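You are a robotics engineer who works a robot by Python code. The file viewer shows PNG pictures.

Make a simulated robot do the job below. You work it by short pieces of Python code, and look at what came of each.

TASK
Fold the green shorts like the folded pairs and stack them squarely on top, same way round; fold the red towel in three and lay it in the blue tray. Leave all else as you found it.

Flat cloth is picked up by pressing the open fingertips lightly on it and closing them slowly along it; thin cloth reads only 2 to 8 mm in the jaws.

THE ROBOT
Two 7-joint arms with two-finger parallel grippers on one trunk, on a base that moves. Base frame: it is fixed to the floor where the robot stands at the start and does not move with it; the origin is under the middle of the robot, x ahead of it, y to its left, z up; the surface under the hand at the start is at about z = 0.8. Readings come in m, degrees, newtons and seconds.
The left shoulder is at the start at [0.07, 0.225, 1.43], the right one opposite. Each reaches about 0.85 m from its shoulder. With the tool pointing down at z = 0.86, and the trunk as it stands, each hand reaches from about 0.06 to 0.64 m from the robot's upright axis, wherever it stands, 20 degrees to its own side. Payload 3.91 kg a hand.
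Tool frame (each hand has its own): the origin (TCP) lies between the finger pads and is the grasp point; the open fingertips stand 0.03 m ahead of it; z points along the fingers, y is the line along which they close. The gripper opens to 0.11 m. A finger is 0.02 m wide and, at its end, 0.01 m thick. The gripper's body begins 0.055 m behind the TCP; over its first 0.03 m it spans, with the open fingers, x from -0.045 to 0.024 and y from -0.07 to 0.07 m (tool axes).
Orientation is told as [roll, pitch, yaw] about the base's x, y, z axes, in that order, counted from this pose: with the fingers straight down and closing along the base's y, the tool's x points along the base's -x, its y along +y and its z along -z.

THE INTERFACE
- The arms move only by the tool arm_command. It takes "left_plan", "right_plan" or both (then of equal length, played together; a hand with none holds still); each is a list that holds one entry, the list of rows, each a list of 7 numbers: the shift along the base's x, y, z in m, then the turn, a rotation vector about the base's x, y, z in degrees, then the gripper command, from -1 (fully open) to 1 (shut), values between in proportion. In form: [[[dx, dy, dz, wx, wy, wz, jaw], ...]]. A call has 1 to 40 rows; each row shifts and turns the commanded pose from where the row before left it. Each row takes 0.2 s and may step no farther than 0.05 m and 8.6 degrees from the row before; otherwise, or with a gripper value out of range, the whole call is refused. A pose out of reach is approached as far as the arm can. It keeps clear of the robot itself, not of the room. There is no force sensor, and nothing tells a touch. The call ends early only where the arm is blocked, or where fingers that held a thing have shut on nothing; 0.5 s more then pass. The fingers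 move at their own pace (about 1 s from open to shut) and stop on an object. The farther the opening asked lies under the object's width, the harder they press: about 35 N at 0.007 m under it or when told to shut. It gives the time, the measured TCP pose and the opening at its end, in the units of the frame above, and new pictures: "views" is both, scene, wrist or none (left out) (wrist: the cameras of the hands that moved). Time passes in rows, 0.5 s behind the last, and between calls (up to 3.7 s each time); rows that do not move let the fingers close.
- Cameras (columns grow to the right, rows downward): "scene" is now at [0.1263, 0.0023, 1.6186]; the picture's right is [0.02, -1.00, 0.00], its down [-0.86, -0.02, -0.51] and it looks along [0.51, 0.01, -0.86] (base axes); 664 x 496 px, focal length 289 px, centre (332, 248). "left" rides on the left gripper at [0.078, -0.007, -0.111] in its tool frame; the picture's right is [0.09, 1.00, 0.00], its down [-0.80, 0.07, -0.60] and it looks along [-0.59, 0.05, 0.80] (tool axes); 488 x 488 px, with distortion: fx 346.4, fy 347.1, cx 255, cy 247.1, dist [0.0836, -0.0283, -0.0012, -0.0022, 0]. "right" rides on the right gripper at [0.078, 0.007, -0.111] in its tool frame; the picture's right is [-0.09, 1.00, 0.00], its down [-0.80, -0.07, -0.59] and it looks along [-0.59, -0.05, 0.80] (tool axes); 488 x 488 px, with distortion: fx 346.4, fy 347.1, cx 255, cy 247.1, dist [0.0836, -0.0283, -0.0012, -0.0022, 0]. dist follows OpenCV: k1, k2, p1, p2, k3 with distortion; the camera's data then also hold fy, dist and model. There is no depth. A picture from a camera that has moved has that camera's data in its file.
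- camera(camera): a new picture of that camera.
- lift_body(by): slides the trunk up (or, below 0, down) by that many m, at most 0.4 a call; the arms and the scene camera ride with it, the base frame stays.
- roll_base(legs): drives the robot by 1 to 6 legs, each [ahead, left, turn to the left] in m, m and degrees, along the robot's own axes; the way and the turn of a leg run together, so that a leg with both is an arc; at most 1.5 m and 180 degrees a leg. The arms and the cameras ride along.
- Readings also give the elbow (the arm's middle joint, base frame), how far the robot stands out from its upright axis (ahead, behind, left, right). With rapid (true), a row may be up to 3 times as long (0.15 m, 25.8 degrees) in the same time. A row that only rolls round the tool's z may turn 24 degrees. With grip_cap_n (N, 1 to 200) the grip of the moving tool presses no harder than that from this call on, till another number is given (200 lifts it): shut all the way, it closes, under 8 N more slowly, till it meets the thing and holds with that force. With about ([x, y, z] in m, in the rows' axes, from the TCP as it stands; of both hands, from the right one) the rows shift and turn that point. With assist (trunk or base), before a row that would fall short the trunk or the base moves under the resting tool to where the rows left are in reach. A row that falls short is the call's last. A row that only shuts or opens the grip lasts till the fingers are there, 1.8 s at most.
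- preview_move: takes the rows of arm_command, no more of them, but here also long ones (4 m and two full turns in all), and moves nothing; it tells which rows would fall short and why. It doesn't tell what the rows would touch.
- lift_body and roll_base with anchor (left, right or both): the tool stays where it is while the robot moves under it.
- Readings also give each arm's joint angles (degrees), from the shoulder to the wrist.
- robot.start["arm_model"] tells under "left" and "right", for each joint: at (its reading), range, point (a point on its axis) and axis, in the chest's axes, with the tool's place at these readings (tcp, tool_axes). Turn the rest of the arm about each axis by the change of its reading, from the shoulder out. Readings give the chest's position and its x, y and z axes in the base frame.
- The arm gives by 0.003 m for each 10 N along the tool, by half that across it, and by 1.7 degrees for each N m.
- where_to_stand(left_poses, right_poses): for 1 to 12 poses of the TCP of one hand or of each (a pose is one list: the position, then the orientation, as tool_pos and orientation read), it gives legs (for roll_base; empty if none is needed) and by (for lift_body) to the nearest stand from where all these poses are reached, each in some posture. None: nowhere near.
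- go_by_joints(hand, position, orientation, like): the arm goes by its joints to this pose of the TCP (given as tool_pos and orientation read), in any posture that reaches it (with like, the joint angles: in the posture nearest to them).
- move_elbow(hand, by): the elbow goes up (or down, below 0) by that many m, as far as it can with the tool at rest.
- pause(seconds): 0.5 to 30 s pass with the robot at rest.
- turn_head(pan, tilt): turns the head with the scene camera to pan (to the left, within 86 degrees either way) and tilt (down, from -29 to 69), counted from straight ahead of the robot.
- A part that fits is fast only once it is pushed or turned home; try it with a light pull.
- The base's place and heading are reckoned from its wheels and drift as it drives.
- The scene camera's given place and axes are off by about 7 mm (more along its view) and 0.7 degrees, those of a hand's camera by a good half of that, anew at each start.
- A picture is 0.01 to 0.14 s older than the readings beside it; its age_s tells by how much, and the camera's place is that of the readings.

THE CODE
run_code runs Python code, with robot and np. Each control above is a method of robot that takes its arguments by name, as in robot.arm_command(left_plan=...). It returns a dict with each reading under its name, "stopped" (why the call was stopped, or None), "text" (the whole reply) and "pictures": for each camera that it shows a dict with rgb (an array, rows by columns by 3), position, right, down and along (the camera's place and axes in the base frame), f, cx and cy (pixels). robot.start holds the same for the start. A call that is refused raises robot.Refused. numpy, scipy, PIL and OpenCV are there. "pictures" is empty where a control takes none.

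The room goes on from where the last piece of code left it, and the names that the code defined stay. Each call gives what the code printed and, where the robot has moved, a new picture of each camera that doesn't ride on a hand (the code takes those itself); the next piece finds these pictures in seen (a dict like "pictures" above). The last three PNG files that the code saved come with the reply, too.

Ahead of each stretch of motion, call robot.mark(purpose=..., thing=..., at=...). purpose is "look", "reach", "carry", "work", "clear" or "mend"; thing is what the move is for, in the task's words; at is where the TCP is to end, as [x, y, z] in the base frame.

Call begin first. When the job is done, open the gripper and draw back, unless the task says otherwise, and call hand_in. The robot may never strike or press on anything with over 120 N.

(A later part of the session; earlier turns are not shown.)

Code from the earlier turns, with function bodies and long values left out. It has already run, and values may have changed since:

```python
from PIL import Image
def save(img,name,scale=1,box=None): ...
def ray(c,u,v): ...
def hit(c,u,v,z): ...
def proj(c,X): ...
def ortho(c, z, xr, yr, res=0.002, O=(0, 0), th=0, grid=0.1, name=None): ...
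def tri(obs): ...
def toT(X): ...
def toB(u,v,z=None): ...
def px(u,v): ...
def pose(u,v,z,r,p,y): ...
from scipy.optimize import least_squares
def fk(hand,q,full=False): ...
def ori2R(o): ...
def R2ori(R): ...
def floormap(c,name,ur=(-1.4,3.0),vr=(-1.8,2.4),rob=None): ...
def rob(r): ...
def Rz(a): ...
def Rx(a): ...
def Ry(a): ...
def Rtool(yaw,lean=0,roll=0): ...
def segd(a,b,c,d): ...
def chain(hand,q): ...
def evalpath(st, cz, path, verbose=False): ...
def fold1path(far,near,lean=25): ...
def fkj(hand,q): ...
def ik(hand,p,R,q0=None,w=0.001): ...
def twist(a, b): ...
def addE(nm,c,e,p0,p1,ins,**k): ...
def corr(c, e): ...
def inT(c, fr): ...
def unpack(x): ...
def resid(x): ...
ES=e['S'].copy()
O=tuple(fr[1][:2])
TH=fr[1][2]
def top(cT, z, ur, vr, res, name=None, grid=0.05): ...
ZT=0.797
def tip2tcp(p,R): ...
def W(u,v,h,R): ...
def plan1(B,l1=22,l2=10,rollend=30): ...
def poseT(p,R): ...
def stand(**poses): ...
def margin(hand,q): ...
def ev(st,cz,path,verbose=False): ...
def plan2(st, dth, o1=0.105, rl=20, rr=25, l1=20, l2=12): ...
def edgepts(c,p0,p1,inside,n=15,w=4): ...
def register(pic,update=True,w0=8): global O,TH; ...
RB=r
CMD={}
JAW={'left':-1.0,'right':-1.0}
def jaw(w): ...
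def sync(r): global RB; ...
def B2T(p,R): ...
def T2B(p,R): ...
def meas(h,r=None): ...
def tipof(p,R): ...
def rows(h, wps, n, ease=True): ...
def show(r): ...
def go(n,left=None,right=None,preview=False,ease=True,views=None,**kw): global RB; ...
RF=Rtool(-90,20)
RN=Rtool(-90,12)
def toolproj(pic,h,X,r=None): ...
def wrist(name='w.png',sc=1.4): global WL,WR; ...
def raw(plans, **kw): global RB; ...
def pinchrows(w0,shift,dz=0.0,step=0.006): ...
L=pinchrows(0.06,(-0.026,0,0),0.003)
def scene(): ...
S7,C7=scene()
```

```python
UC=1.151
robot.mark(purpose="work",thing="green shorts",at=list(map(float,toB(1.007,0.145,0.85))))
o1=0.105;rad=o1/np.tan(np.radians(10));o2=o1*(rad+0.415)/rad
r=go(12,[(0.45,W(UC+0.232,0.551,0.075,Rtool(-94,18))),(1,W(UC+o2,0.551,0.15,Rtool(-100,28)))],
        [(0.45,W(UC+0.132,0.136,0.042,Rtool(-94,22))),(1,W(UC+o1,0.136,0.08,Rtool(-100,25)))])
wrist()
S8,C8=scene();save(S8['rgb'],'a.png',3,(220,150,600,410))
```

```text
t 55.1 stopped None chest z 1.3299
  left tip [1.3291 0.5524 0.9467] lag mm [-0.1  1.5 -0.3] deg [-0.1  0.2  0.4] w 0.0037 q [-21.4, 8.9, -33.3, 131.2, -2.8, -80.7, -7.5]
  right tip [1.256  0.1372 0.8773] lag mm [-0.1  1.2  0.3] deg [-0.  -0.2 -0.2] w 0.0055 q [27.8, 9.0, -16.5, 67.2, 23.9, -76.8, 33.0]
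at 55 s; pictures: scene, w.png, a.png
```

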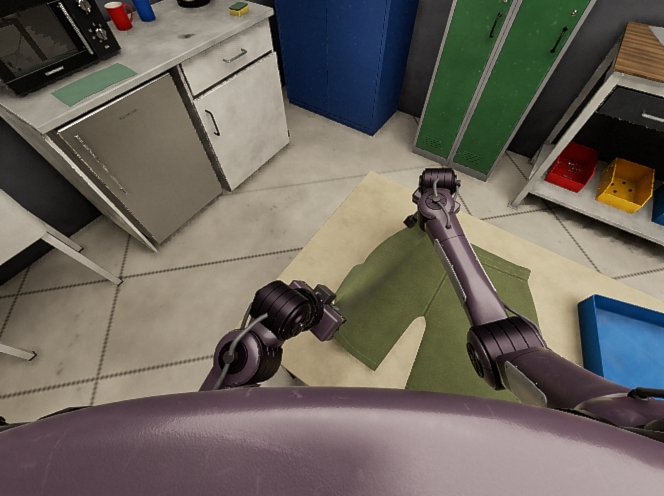

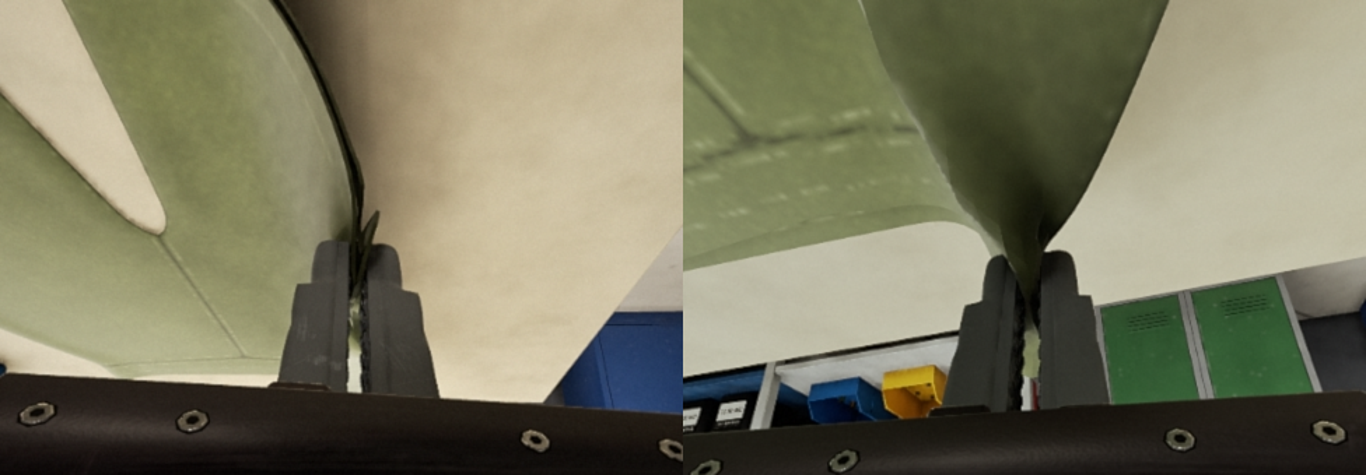

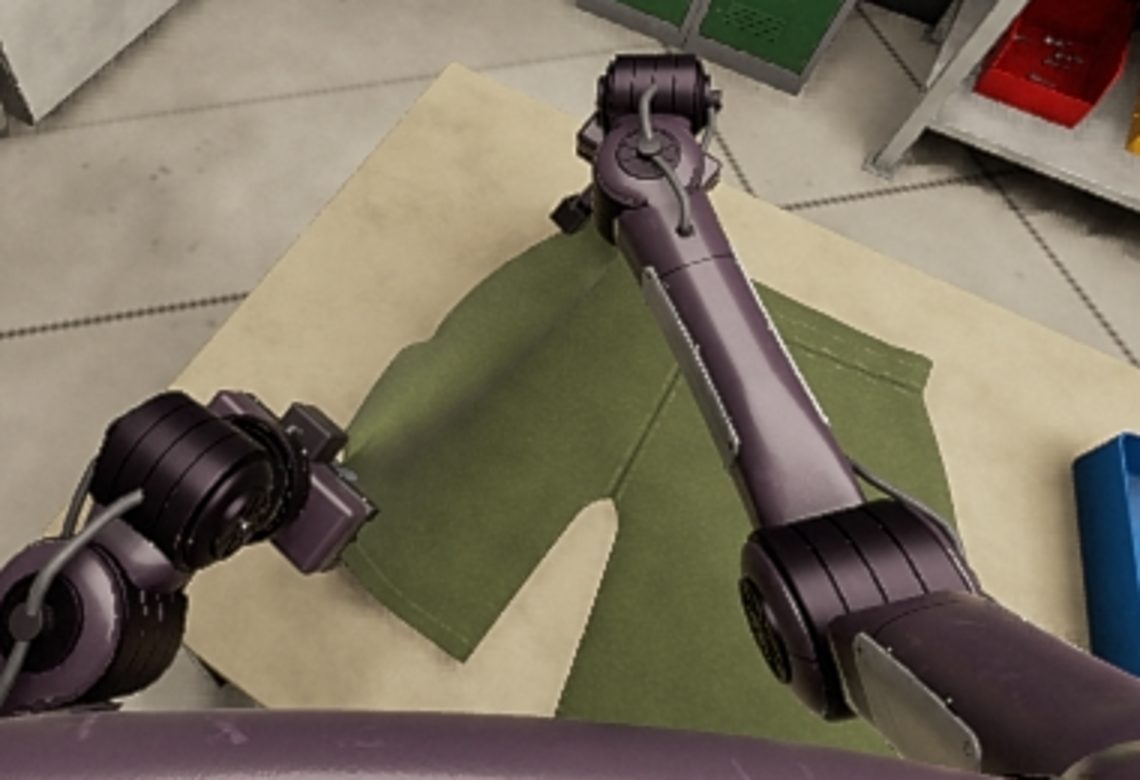

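```python
st=rob(RB);cen=np.array([UC,0.136-rad]);p=cen+Rz(20)[:2,:2]@(st[:2]-cen);leg=twist(st,(p[0],p[1],st[2]+20));print(p,leg)
r=robot.roll_base(legs=[leg]);sync(r);S9=r['pictures']['scene']
C9=register(S9);print(rob(r));show(r)
wrist()
top(C9,ZT+0.006,(0.6,1.56),(0.0,0.72),0.0008,'a.png');
```

```text
[0.69570684 0.75696799] [-0.24935816035266012, -0.3786585310266851, 20.0]
register: shift [ 0.002  -0.0032] turn -0.1 {'uL': (25, -0.0), 'v0': (30, 0.0), 'vW': (16, -0.4)}
[  0.69899207   0.75984893 -36.10917882]
t 58.6 stopped None chest z 1.3299
  left tip [0.976  0.5517 0.947 ] lag mm [0. 0. 0.] deg [0. 0. 0.] w 0.0037 q [-21.4, 8.7, -33.2, 131.1, -2.9, -80.7, -7.8]
  right tip [1.0488 0.1364 0.8768] lag mm [0. 0. 0.] deg [0. 0. 0.] w 0.0055 q [27.9, 9.0, -16.5, 67.1, 23.9, -76.8, 33.0]
at 59 s; pictures: scene, w.png, a.png
```

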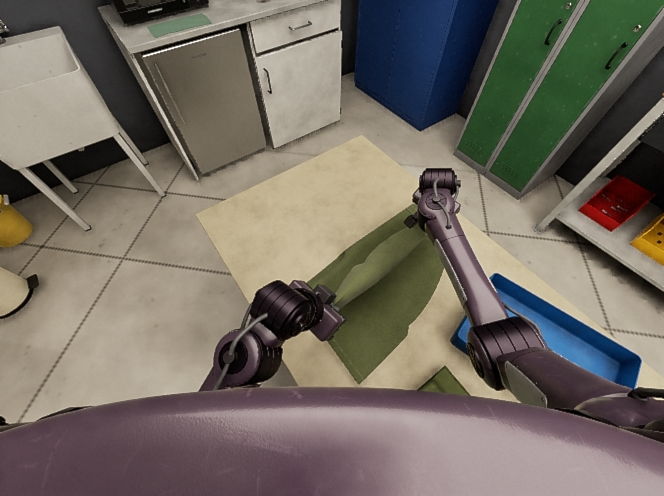

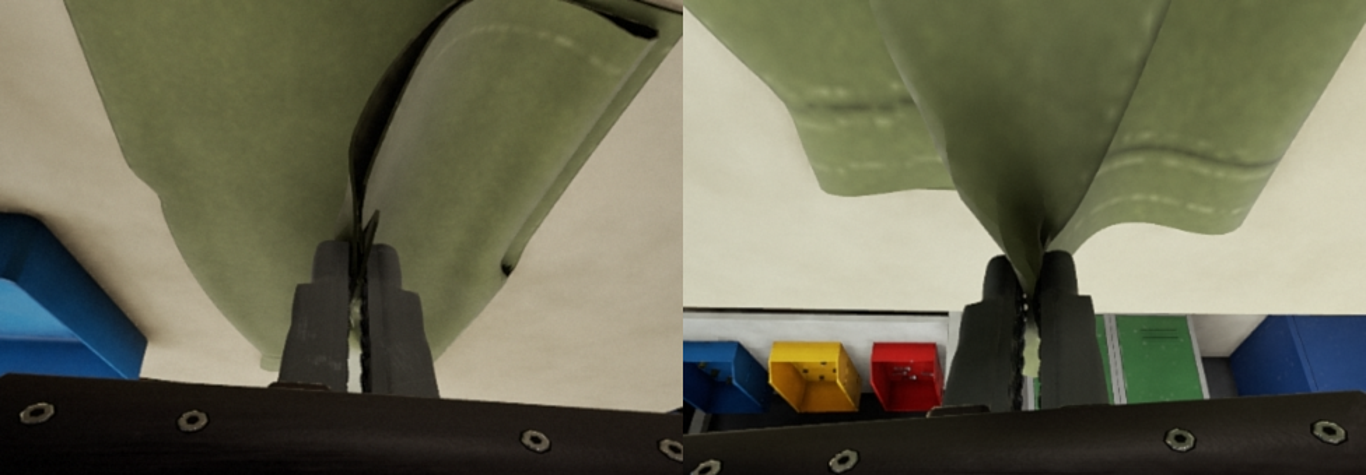

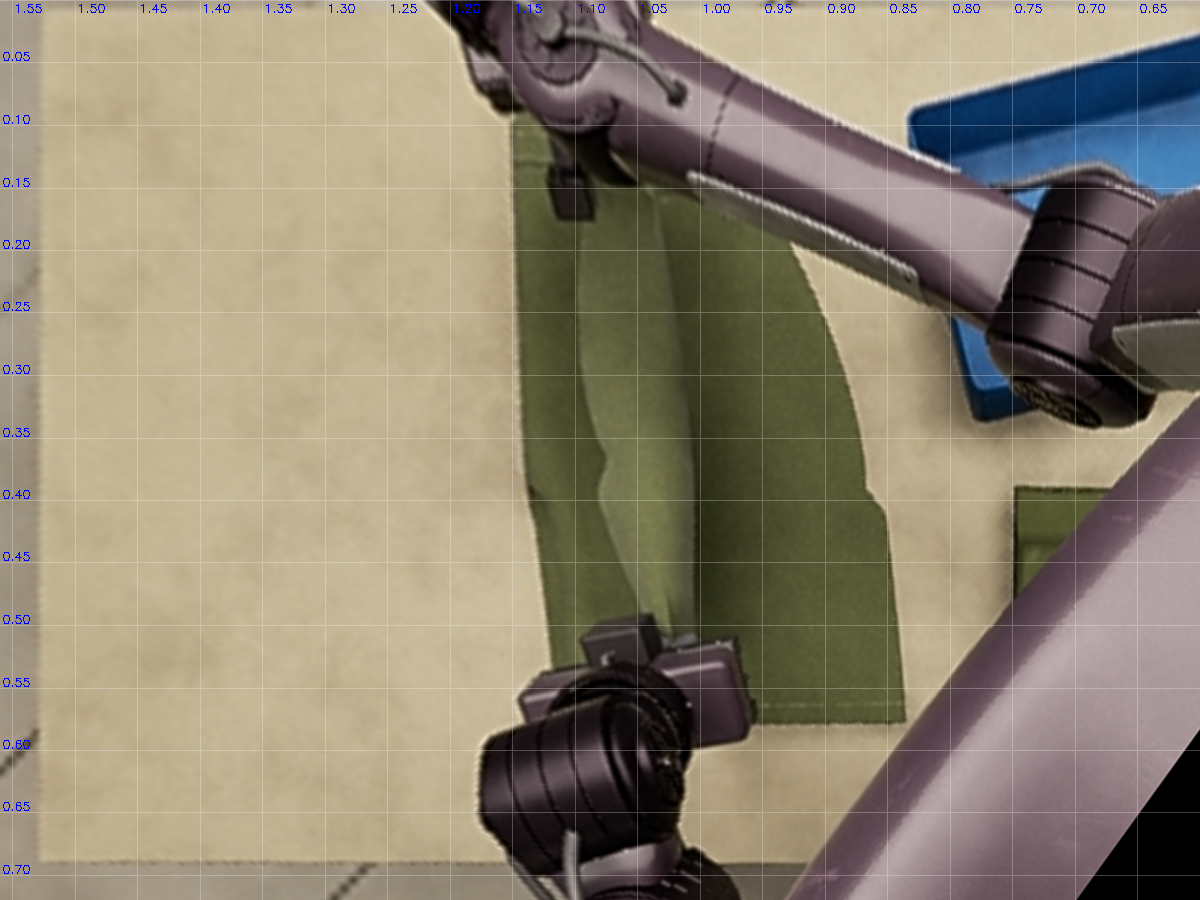

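```python
Lw=[(0.55,W(0.917,0.551,0.092,Rtool(-85,20,5))),(1,W(0.890,0.551,0.03,Rtool(-90,14,12)))]
Rw=[(0.55,W(1.02,0.136,0.056,Rtool(-85,22,5))),(1,W(1.005,0.136,0.03,Rtool(-90,20,12)))]
go(12,Lw,Rw,preview=True)
```

```text
left max step [0.016 2.17 ]
right max step [0.007 1.789]
every row is in reach
at 59 s; pictures: scene
```

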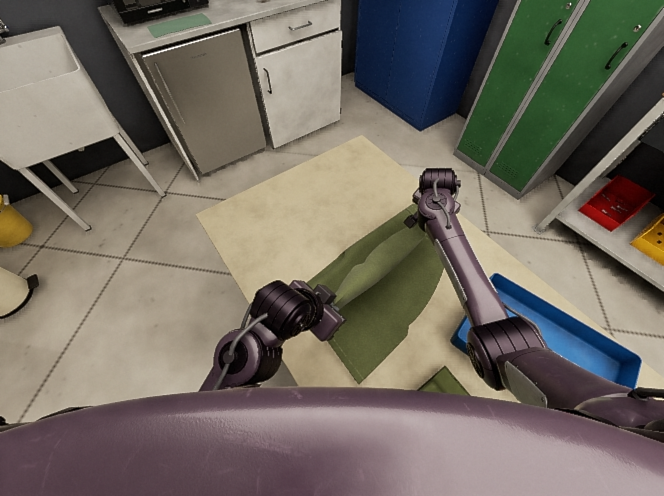

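```python
Lw=[(0.55,W(0.922,0.550,0.092,Rtool(-85,20,5))),(1,W(0.897,0.549,0.028,Rtool(-90,14,12)))]
Rw=[(0.55,W(1.025,0.136,0.056,Rtool(-85,22,5))),(1,W(1.012,0.135,0.028,Rtool(-90,20,12)))]
r=go(10,Lw,Rw)
wrist()
S10,C10=scene();top(C10,ZT+0.01,(0.7,1.3),(0.0,0.72),0.0008,'a.png');
```

```text
t 61.1 stopped None chest z 1.3299
  left tip [0.8967 0.5486 0.8256] lag mm [-0.3 -0.2  0.5] deg [-0.4 -0.  -0. ] w 0.0037 q [12.7, 21.7, -79.7, 109.2, 6.4, -82.2, 19.5]
  right tip [1.0113 0.1355 0.825 ] lag mm [-0.5  0.6  0. ] deg [-0.2  0.3  0. ] w 0.0055 q [18.5, 2.0, 2.7, 70.9, 18.9, -66.4, 34.0]
at 61 s; pictures: scene, w.png, a.png
```

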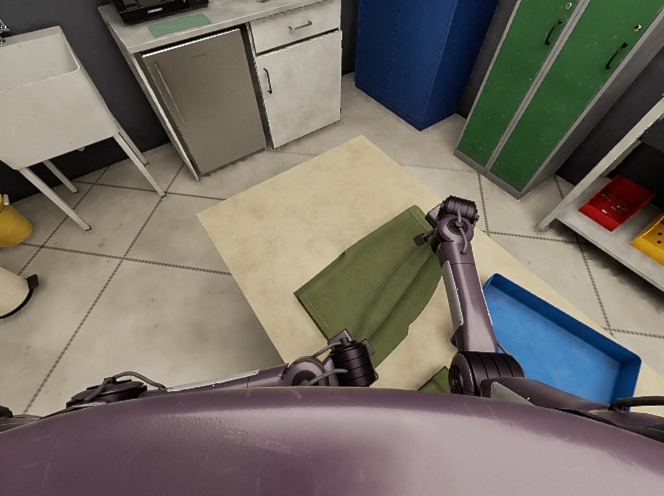

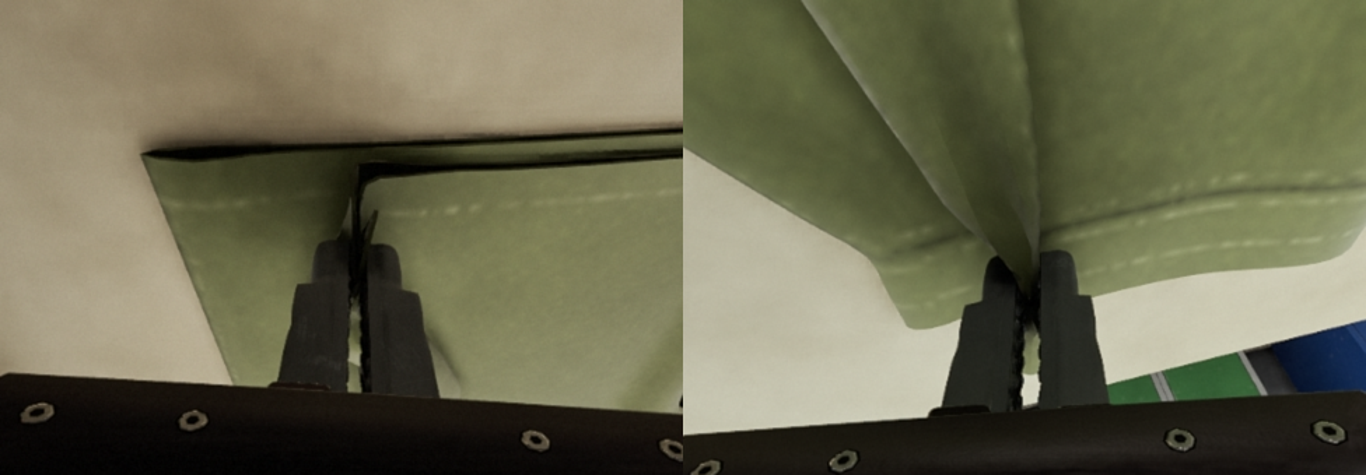

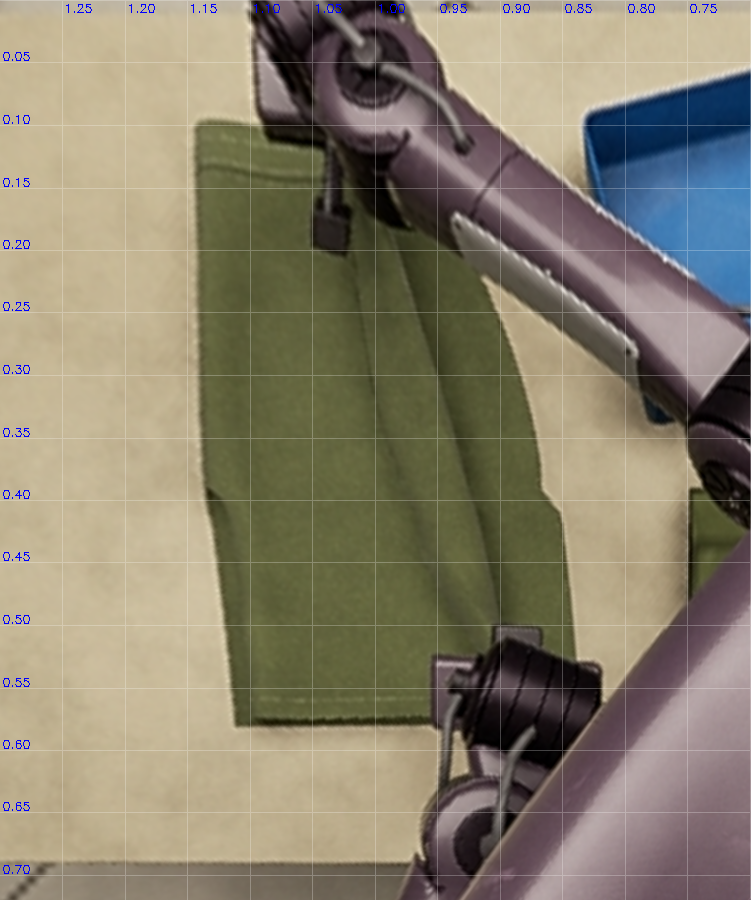

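```python
robot.mark(purpose="clear",thing="green shorts",at=list(map(float,toB(0.99,0.145,0.92))))
Lw=[(0.4,W(0.895,0.549,0.028,Rtool(-90,14,12)),jaw(0.06)),(0.7,W(0.885,0.54,0.05,Rtool(-90,14,8))),(1,W(0.90,0.52,0.10,Rtool(-90,18,0)))]
Rw=[(0.4,W(1.010,0.135,0.028,Rtool(-90,20,12)),jaw(0.06)),(0.7,W(0.995,0.138,0.05,Rtool(-90,20,8))),(1,W(0.975,0.16,0.10,Rtool(-90,20,0)))]
r=go(10,Lw,Rw,ease=False)
wrist()
S11,C11=scene();top(C11,ZT+0.01,(0.7,1.3),(0.0,0.72),0.0008,'a.png');
```

```text
t 64.5 stopped None chest z 1.3299
  left tip [0.9    0.5196 0.8971] lag mm [ 0.1 -0.4  0.1] deg [-0.   0.3 -0. ] w 0.0598 q [-8.8, 8.7, -49.7, 117.4, -3.0, -87.0, -0.7]
  right tip [0.9748 0.1596 0.8968] lag mm [-0.2 -0.3 -0.2] deg [-0.2 -0.1 -0.3] w 0.0594 q [18.4, 15.0, -15.2, 84.4, 29.5, -90.3, 36.3]
at 65 s; pictures: scene, w.png, a.png
```

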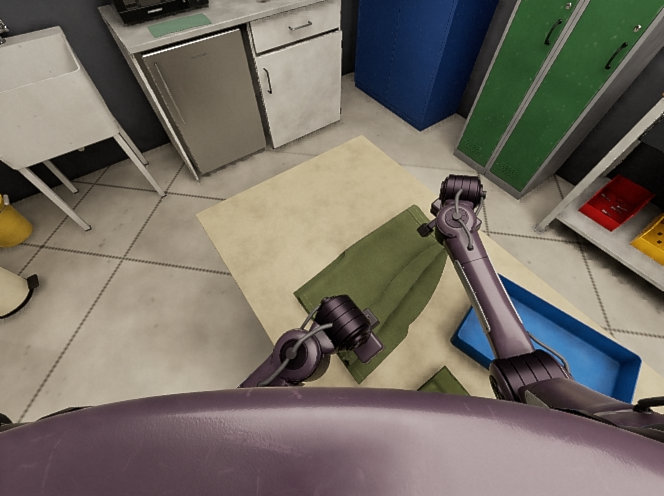

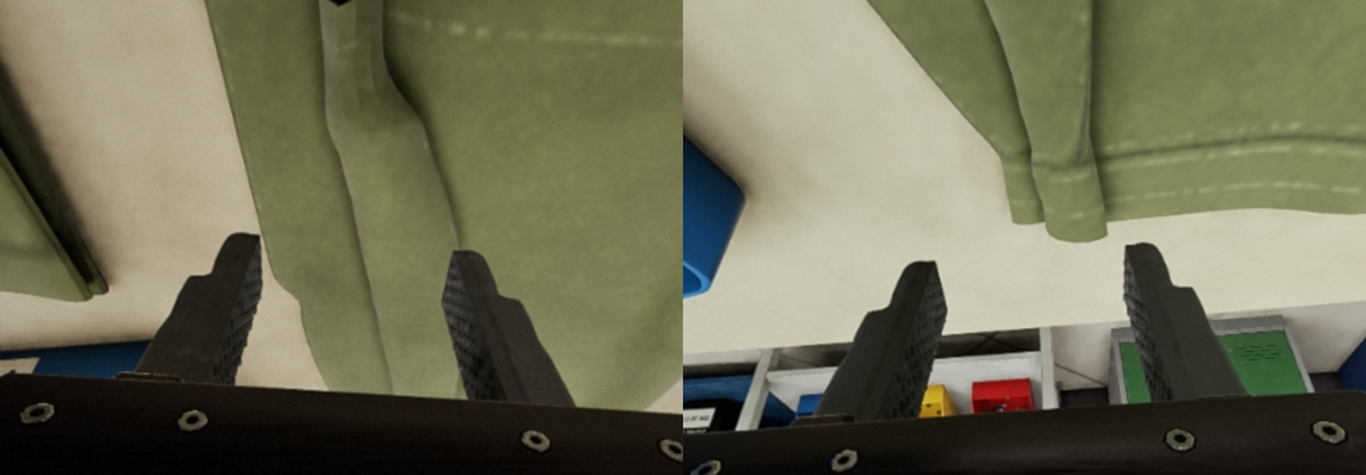

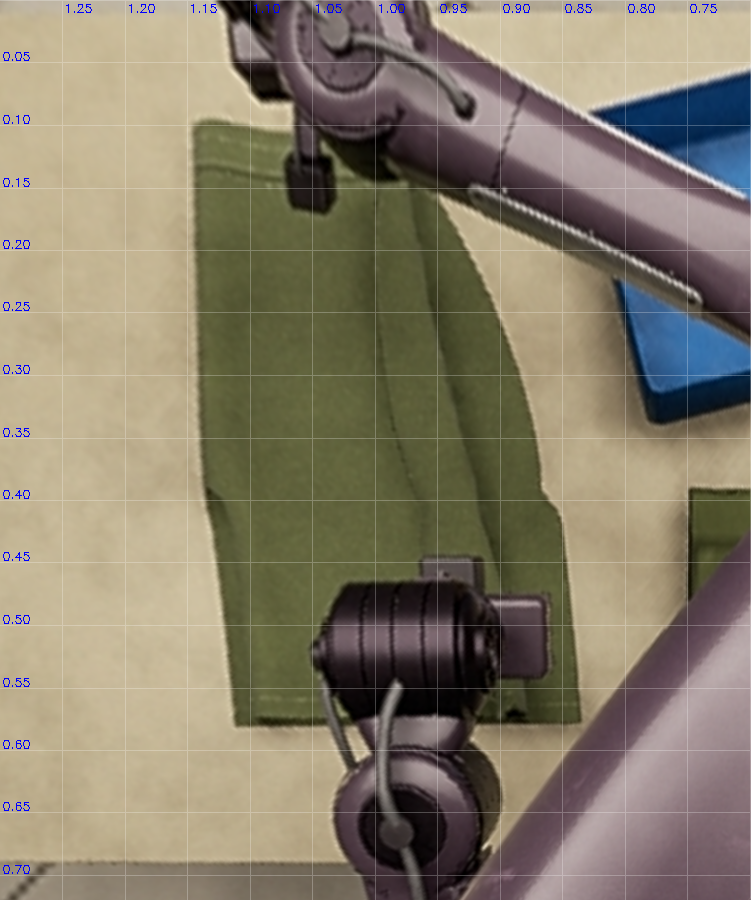

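```python
def calib(pic,h,obs,w):
    # turn the hand camera so the fingertip corners fall where they are seen
    X=[[.01,-w/2,.03],[.01,w/2,.03]]
    def f(e): return np.r_[(toolproj(corr(pic,e),h,X)-np.array(obs)).ravel()/1.0,e[:3]/np.radians(0.4),e[3:]/0.003]
    return least_squares(f,np.zeros(6),x_scale=0.01).x
EH={'left':calib(WL,'left',[(260/1.4,234/1.4),(454/1.4,250/1.4)],0.0598),'right':calib(WR,'right',[((935-683)/1.4,262/1.4),((1126-683)/1.4,245/1.4)],0.0594)}
print(EH)
def wcams(): return inT(corr(WL,EH['left']),[*O,TH]),inT(corr(WR,EH['right']),[*O,TH])
cl,cr=wcams()
Image.fromarray(np.hstack([top(cl,ZT+0.015,(0.8,1.1),(0.05,0.62),0.0006),top(cr,ZT+0.015,(0.8,1.1),(0.05,0.62),0.0006),top(C11,ZT+0.015,(0.8,1.1),(0.05,0.62),0.0006)])).save('a.png')
save(np.hstack([WL['rgb'][0:290,130:400],WR['rgb'][0:290,130:400]]),'b.png',2.8)
save(S11['rgb'],'c.png',6,(285,190,475,390))
```

```text
{'left': array([-0.00232205,  0.00047054,  0.00092423,  0.0008454 ,  0.00215956,
        0.00312441]), 'right': array([ 1.58363215e-05,  1.97665347e-03,  3.51911414e-03,  2.74042123e-03,
       -5.37655666e-04,  3.67589964e-03])}
at 65 s; pictures: a.png, b.png, c.png
```

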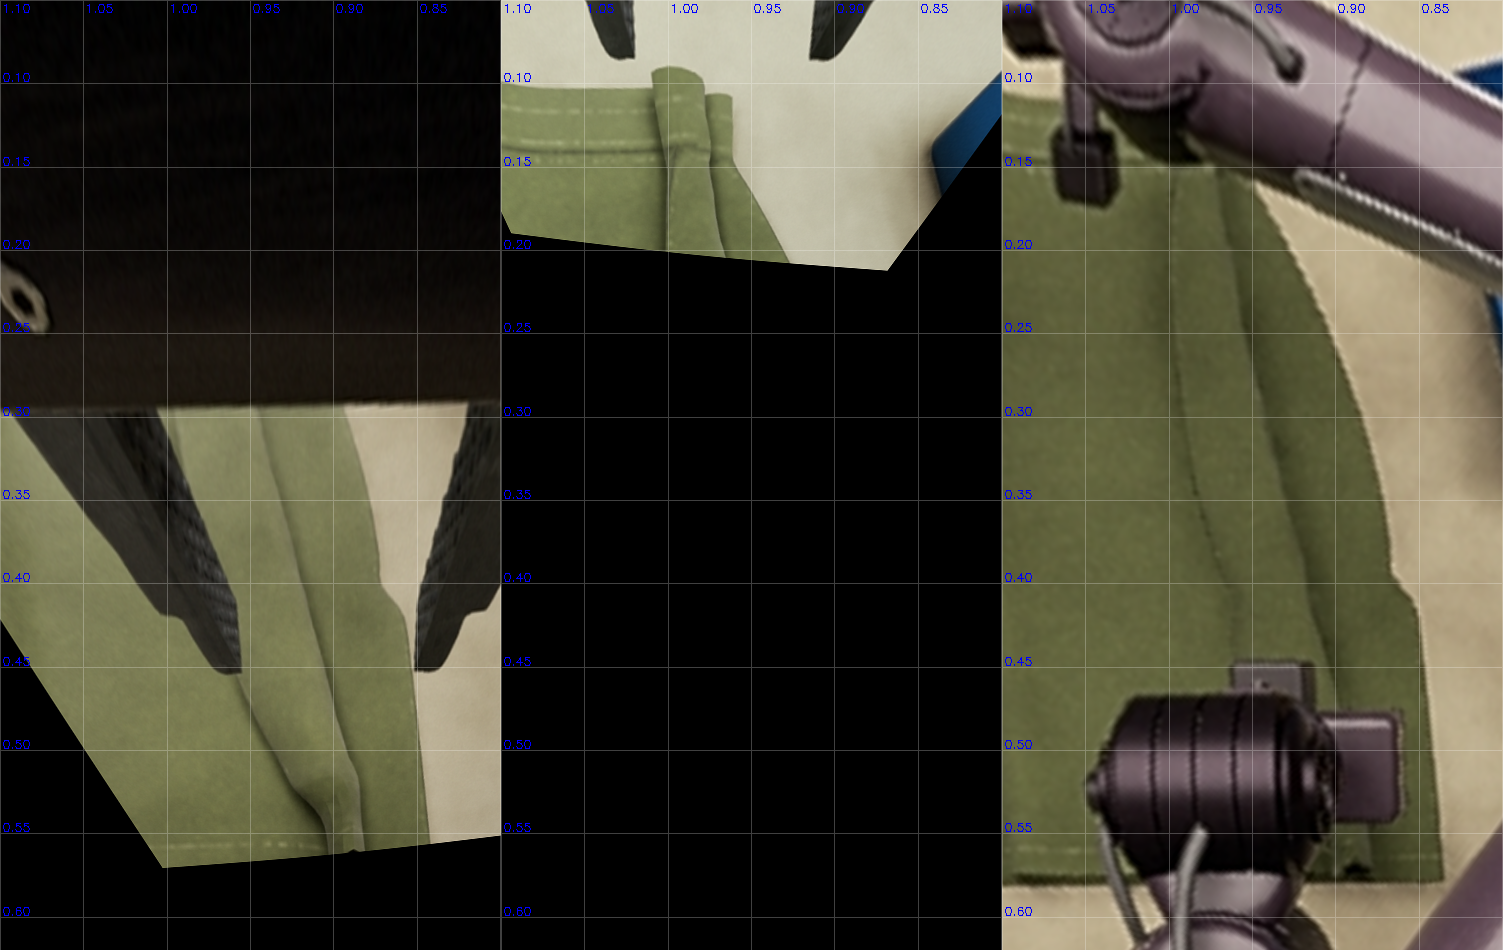

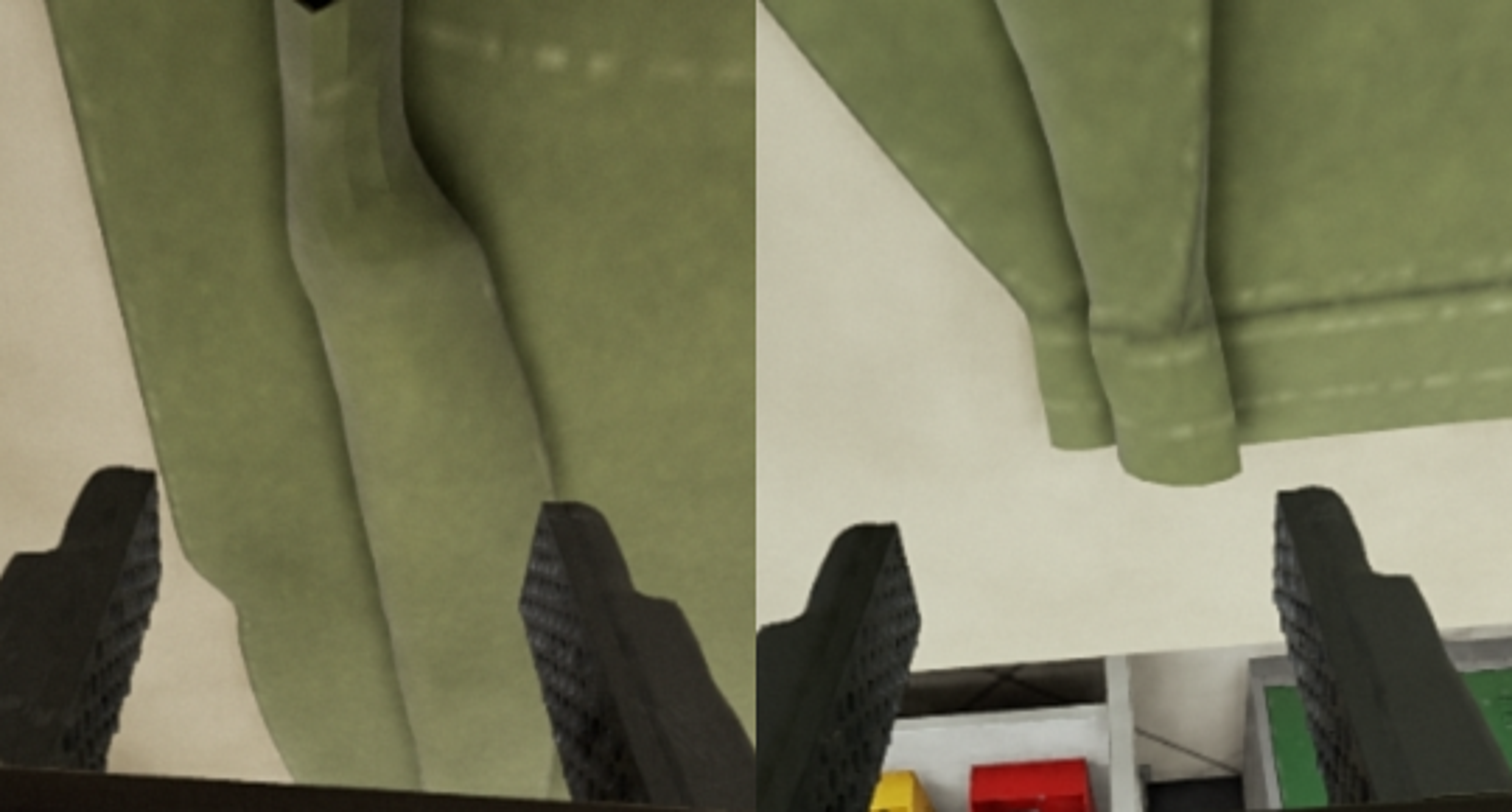

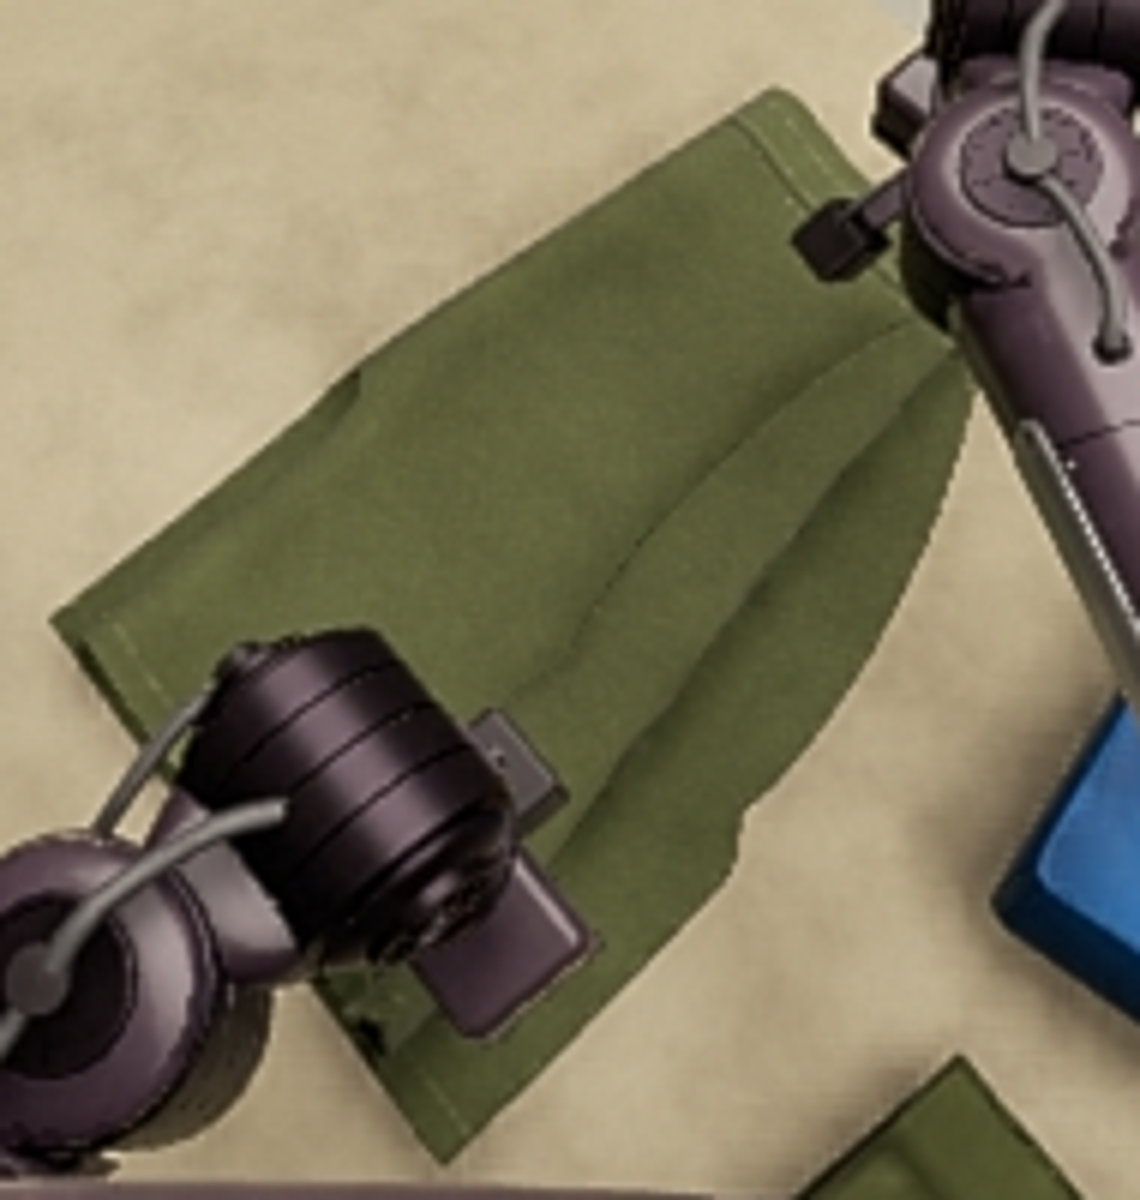

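```python
def padpose(u,v,zlow,w,R):
    # pose whose +u fingertip (pad edge) is at (u,v), the fingertip's lowest corner at zlow
    y=R[:,1]*np.sign(R[0,1]);low=min((R@np.array([a,0,0])+b*y)[2] for a in(-.01,.01) for b in(0,.006))
    tip=np.array([u,v,zlow-low])-y*w/2
    return (tip2tcp(tip,R),R)
st=rob(RB)
for yaw,ll,lr in((-80,5,5),(-80,10,0),(-77,8,-5)):
    RSl=Rtool(yaw,ll,-13);RSr=Rtool(yaw,lr,-13)
    path=[{'right':padpose(1.015,0.275,0.81,0.09,RSr),'left':padpose(0.975,0.46,0.81,0.09,RSl)},
          {'right':padpose(0.895,0.25,0.816,0.03,RSr),'left':padpose(0.847,0.435,0.816,0.03,RSl)}]
    print(ev(st,1.33,path,True))
```

```text
right [0.978 0.271 0.851] rel [ 0.51 -0.23 -0.48] [ 19.   8. -19.  74.  17. -98.  41.] 0.0 elbow [ 0.18 -0.26  1.05]
left [0.938 0.456 0.851] rel [ 0.37 -0.1  -0.48] [  0. -16. -31.  83.  -2. -89. -10.] 0.0 elbow [0.09 0.13 1.05]
   clear 0.135
right [0.887 0.251 0.851] rel [ 0.45 -0.3  -0.48] [  5.  14. -10.  88.  17. -99.  35.] 0.0 elbow [ 0.11 -0.29  1.04]
left [0.839 0.436 0.851] rel [ 0.3  -0.18 -0.48] [ -2. -17. -46.  80.   4. -86.  -1.] 0.0 elbow [0.07 0.12 1.05]
   clear 0.12
[0.0, 0.12, 5.947, 73.54, 0.321]
right [0.978 0.269 0.851] rel [ 0.52 -0.23 -0.48] [  21.    6.  -15.   70.   16. -100.   39.] 0.0 elbow [ 0.19 -0.25  1.06]
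left [0.937 0.459 0.852] rel [ 0.37 -0.1  -0.48] [ -3. -15. -30.  87.  -2. -85. -12.] 0.0 elbow [0.07 0.14 1.04]
   clear 0.158
right [0.887 0.249 0.85 ] rel [ 0.45 -0.3  -0.48] [   7.   11.   -6.   85.   15. -102.   33.] 0.0 elbow [ 0.12 -0.28  1.04]
left [0.838 0.439 0.851] rel [ 0.3  -0.18 -0.48] [ -5. -15. -46.  84.   5. -81.  -3.] 0.0 elbow [0.06 0.14 1.04]
   clear 0.137
[0.0, 0.137, 7.791, 69.997, 0.307]
right [0.979 0.264 0.851] rel [ 0.52 -0.24 -0.48] [  23.    4.  -10.   66.   14. -102.   35.] 0.0 elbow [ 0.2  -0.24  1.06]
left [0.938 0.456 0.852] rel [ 0.37 -0.1  -0.48] [ -2. -15. -31.  85.   0. -86.  -9.] 0.0 elbow [0.07 0.14 1.04]
   clear 0.16
right [0.888 0.246 0.851] rel [ 0.46 -0.3  -0.48] [  10.    9.   -3.   82.   13. -104.   29.] 0.0 elbow [ 0.14 -0.27  1.04]
left [0.838 0.437 0.851] rel [ 0.3  -0.18 -0.48] [ -4. -15. -47.  83.   7. -82.  -0.] 0.0 elbow [0.06 0.13 1.04]
   clear 0.136
[0.0, 0.136, 7.602, 66.129, 0.31]
at 65 s; pictures: none, as the robot has not moved
```

```python
robot.mark(purpose="mend",thing="green shorts",at=list(map(float,toB(0.887,0.245,0.85))))
RSl=Rtool(-80,11,-13);RSr=Rtool(-80,0,-13)
Lw=[(0.65,padpose(0.975,0.475,0.845,0.09,RSl),jaw(0.09)),(1,padpose(0.973,0.468,0.809,0.09,RSl))]
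Rw=[(0.65,padpose(1.02,0.26,0.845,0.09,RSr),jaw(0.09)),(1,padpose(1.017,0.268,0.809,0.09,RSr))]
import io,contextlib
def ok(n,Lw,Rw,**k):
    b=io.StringIO()
    with contextlib.redirect_stdout(b): go(n,Lw,Rw,preview=True,**k)
    print(b.getvalue());return 'every row is in reach' in b.getvalue()
if ok(10,Lw,Rw):
    r=go(10,Lw,Rw);wrist()
```

```text
left max step [0.015 3.833]
right max step [0.018 5.5  ]
left hand would fall short: row 4, 5, 6, 7 (row 4: the arm would meet the robot's body; short by 0.005 m and 1.0 degrees; another posture of the arm reaches the last pose; with assist the robot looks for a place from which the rows are in reach)
at 65 s; pictures: scene
```

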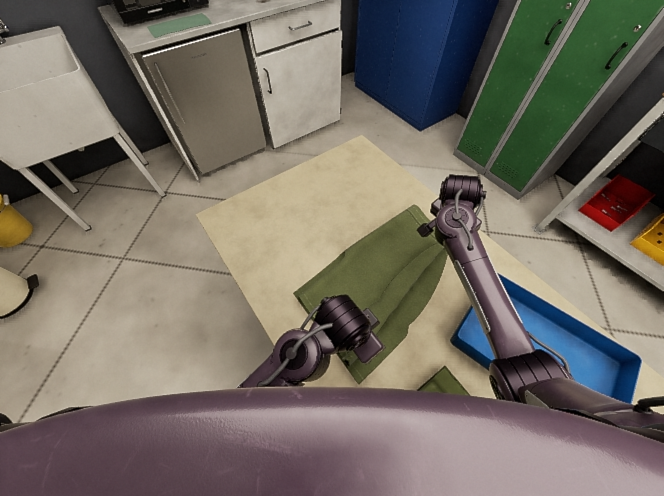

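```python
for yaw,ll,ro in((-80,5,-6),(-80,0,-6),(-80,0,-10),(-90,5,-6),(-80,10,-3),(-80,5,0),(-80,-5,-10)):
    RSl=Rtool(yaw,ll,ro)
    Lw=[(0.3,padpose(0.975,0.48,0.84,0.09,RSl),jaw(0.09)),(0.5,padpose(0.973,0.475,0.809,0.09,RSl)),(1,padpose(0.845,0.45,0.816,0.03,RSl))]
    Rw=[(0.3,padpose(1.02,0.26,0.84,0.09,RSr),jaw(0.09)),(0.5,padpose(1.017,0.268,0.809,0.09,RSr)),(1,padpose(0.895,0.245,0.816,0.03,RSr))]
    print(yaw,ll,ro);go(20,Lw,Rw,preview=True,ease=False)
```

```text
-80 5 -6
left max step [0.018 4.42 ]
right max step [0.022 6.458]
left hand would fall short: row 7, 8, 9, 10, 12, 13, 14, 15, 17, 18, 19, 20 (row 7: the arm would meet the robot's body; short by 0.007 m and 0.0 degrees; another posture of the arm reaches the last pose; with assist the robot looks for a place from which the rows are in reach)
-80 0 -6
left max step [0.019 5.438]
right max step [0.022 6.458]
left hand would fall short: row 3, 4, 5 (row 3: the arm would meet the robot's body; short by 0.015 m and 4.0 degrees; another posture of the arm reaches the last pose; with assist the robot looks for a place from which the rows are in reach)
-80 0 -10
left max step [0.019 5.743]
right max step [0.022 6.458]
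left hand would fall short: row 4, 6, 7, 8, 9, 10, 12, 13, 14, 15, 16, 17, 18, 19, 20 (row 4: the arm would meet the robot's body; short by 0.012 m and 3.0 degrees; another posture of the arm reaches the last pose; with assist the robot looks for a place from which the rows are in reach)
-90 5 -6
left max step [0.017 3.711]
right max step [0.022 6.458]
left hand would fall short: row 7, 8, 9, 10, 12, 13, 14, 15, 16, 17, 18, 19, 20 (row 7: the arm would meet the robot's body; short by 0.004 m and 0.0 degrees; another posture of the arm reaches the last pose; with assist the robot looks for a place from which the rows are in reach)
-80 10 -3
left max step [0.018 3.366]
right max step [0.022 6.458]
every row is in reach
-80 5 0
left max step [0.018 4.249]
right max step [0.022 6.458]
left hand would fall short: row 19, 20 (row 19: the arm would meet the robot's body; short by 0.015 m and 0.0 degrees; the last pose is in reach with the trunk moved by -0.05 m; with assist the robot looks for a place from which the rows are in reach)
-80 -5 -10
left max step [0.019 6.79 ]
right max step [0.022 6.458]
left hand would fall short: row 2, 3, 4, 5 (row 2: the arm would meet the robot's body; short by 0.011 m and 4.0 degrees; the last pose is in reach with the trunk moved by -0.05 m; with assist the robot looks for a place from which the rows are in reach)
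at 65 s; pictures: scene
```

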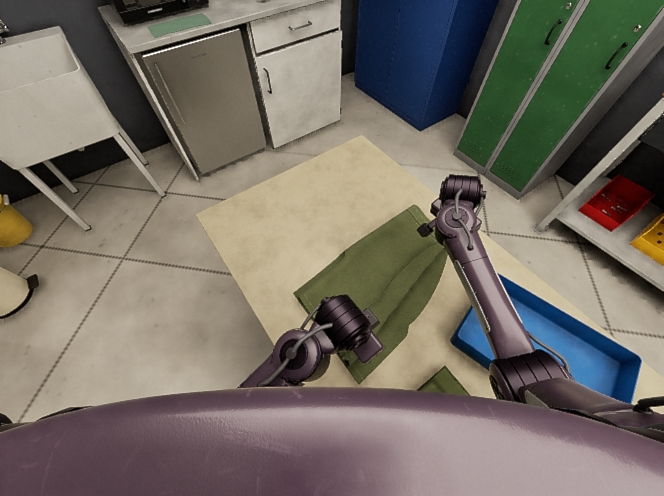

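```python
RSl=Rtool(-80,10,-3)
Lw=[(0.6,padpose(0.975,0.48,0.84,0.09,RSl),jaw(0.09)),(1,padpose(0.973,0.475,0.809,0.09,RSl))]
Rw=[(0.6,padpose(1.02,0.26,0.84,0.09,RSr),jaw(0.09)),(1,padpose(1.017,0.268,0.809,0.09,RSr))]
if ok(10,Lw,Rw,ease=False):
    r=go(10,Lw,Rw,ease=False);wrist()
```

```text
left max step [0.018 3.366]
right max step [0.022 6.458]
every row is in reach

t 67.1 stopped None chest z 1.3299
  left tip [0.9284 0.4673 0.814 ] lag mm [-0.4  0.1  0.6] deg [ 0.1 -0.  -0. ] w 0.0902 q [-0.3, -3.3, -45.7, 91.1, 0.1, -83.1, 1.8]
  right tip [0.9735 0.261  0.821 ] lag mm [-0.4  0.7  0.5] deg [-0.2 -0.   0.2] w 0.0895 q [20.9, 6.3, -16.9, 70.3, 24.1, -100.5, 32.4]
at 67 s; pictures: scene, w.png
```

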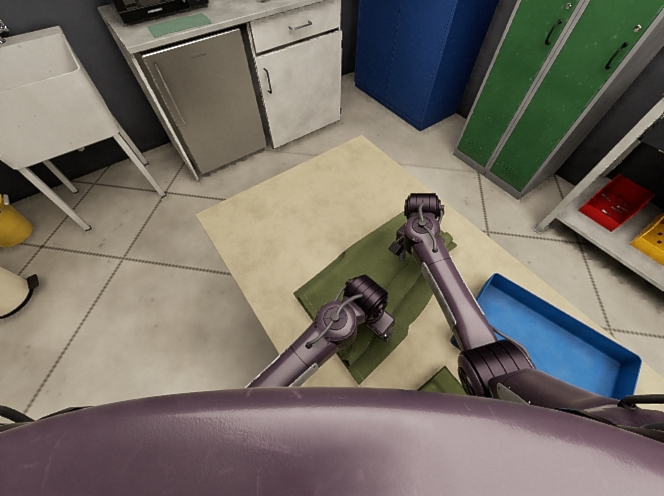

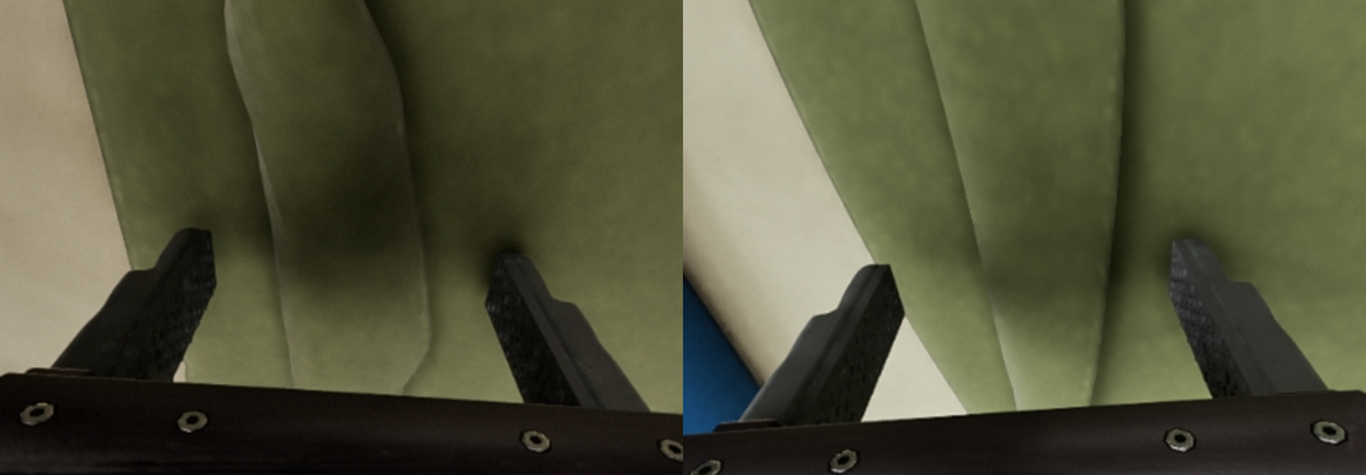

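```python
Lw=[(0.2,padpose(0.948,0.470,0.808,0.078,RSl),jaw(0.078)),(0.65,padpose(0.887,0.459,0.809,0.051,RSl),jaw(0.051)),(1,padpose(0.842,0.45,0.814,0.032,RSl),jaw(0.032))]
Rw=[(0.2,padpose(0.993,0.263,0.808,0.078,RSr),jaw(0.078)),(0.65,padpose(0.937,0.253,0.809,0.051,RSr),jaw(0.051)),(1,padpose(0.893,0.245,0.814,0.032,RSr),jaw(0.032))]
if ok(14,Lw,Rw,ease=False):
    r=go(14,Lw,Rw,ease=False);wrist()
    S12,C12=scene();top(C12,ZT+0.01,(0.7,1.3),(0.0,0.72),0.0008,'a.png');
```

```text
left max step [0.008 0.   ]
right max step [0.007 0.   ]
every row is in reach

t 70.6 stopped None chest z 1.3299
  left tip [0.8261 0.4467 0.8168] lag mm [-0.2 -0.5 -0.1] deg [-0.  -0.   0.2] w 0.0315 q [2.7, -5.9, -63.2, 86.7, 7.7, -82.6, 12.1]
  right tip [0.8775 0.2422 0.819 ] lag mm [-0.1  0.   0. ] deg [-0.1  0.1  0.2] w 0.0317 q [6.9, 12.6, -9.0, 86.0, 24.1, -102.1, 26.0]
at 71 s; pictures: scene, w.png, a.png
```

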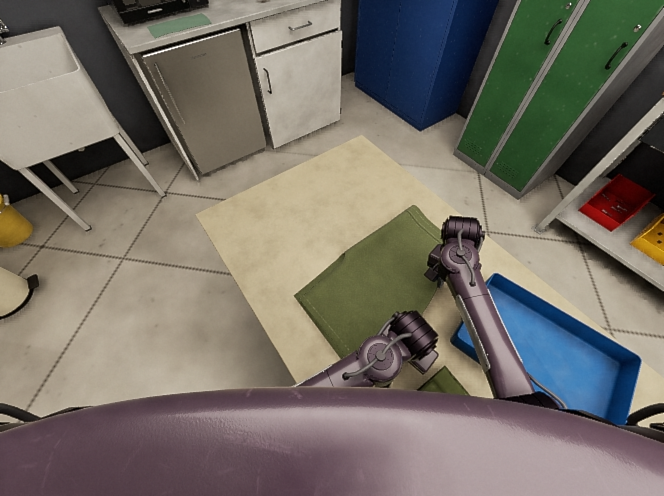

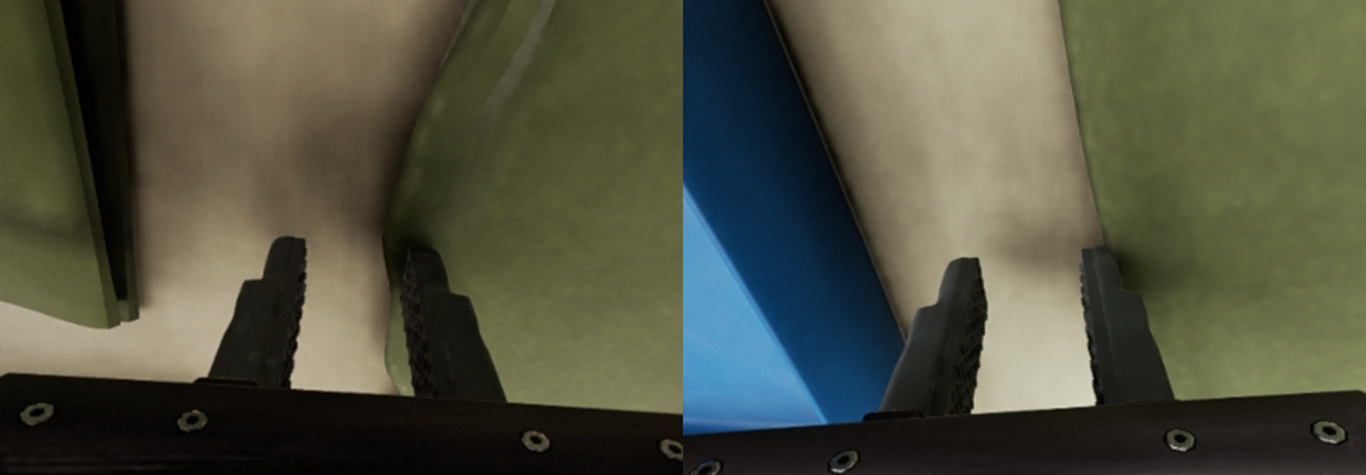

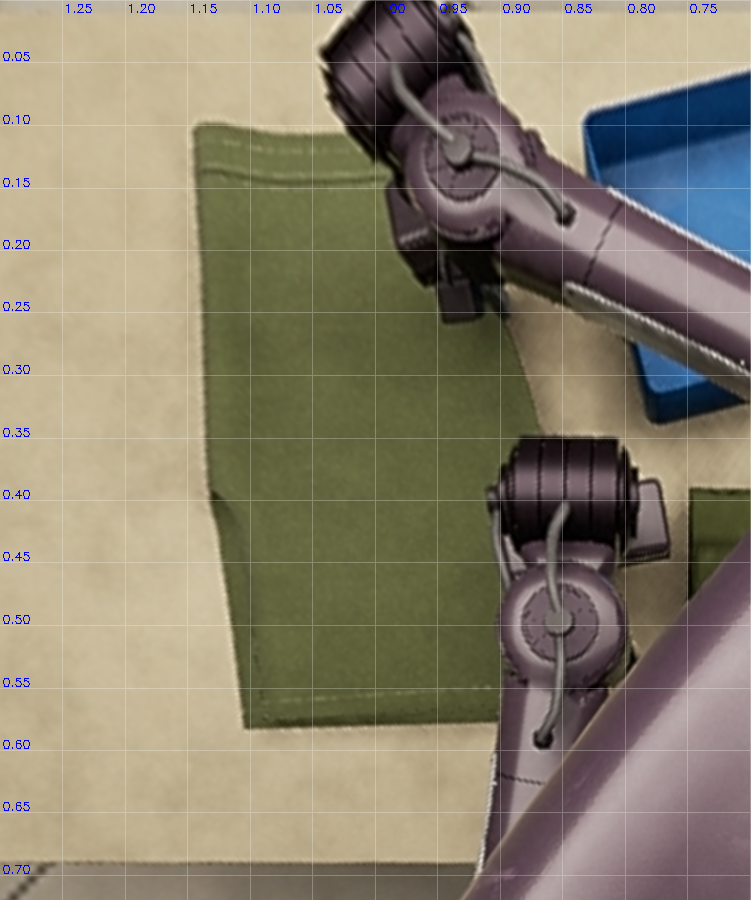

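```python
robot.mark(purpose="clear",thing="green shorts",at=list(map(float,toB(0.92,0.24,0.94))))
Lw=[(0.4,W(0.827,0.452,0.055,Rtool(-80,10,-3))),(1,W(0.87,0.51,0.11,Rtool(-85,8,0)),jaw(0.07))]
Rw=[(0.4,W(0.878,0.242,0.06,Rtool(-80,3,-10))),(1,W(0.92,0.235,0.11,Rtool(-85,14,0)),jaw(0.07))]
if ok(7,Lw,Rw):
    r=go(7,Lw,Rw);wrist()
    S12,C12=scene();cl,cr=wcams()
    Image.fromarray(np.hstack([top(cl,ZT+0.012,(0.76,1.06),(0.05,0.62),0.0006),top(cr,ZT+0.012,(0.8,1.1),(0.05,0.62),0.0006),top(C12,ZT+0.012,(0.8,1.17),(0.05,0.62),0.0006)])).save('a.png')
```

```text
left max step [0.026 2.026]
right max step [0.018 4.344]
every row is in reach

t 74.0 stopped None chest z 1.3296
  left tip [0.8697 0.5099 0.907 ] lag mm [-0.3  0.  -0. ] deg [-0.2 -0.1  0. ] w 0.0695 q [-6.4, -4.7, -45.8, 109.2, -37.9, -102.2, 32.8]
  right tip [0.9204 0.2352 0.9073] lag mm [0.4 0.3 0.3] deg [-0.2 -0.   0.3] w 0.0695 q [4.0, 16.4, -12.3, 104.6, 28.7, -99.1, 33.1]
at 74 s; pictures: scene, w.png, a.png
```

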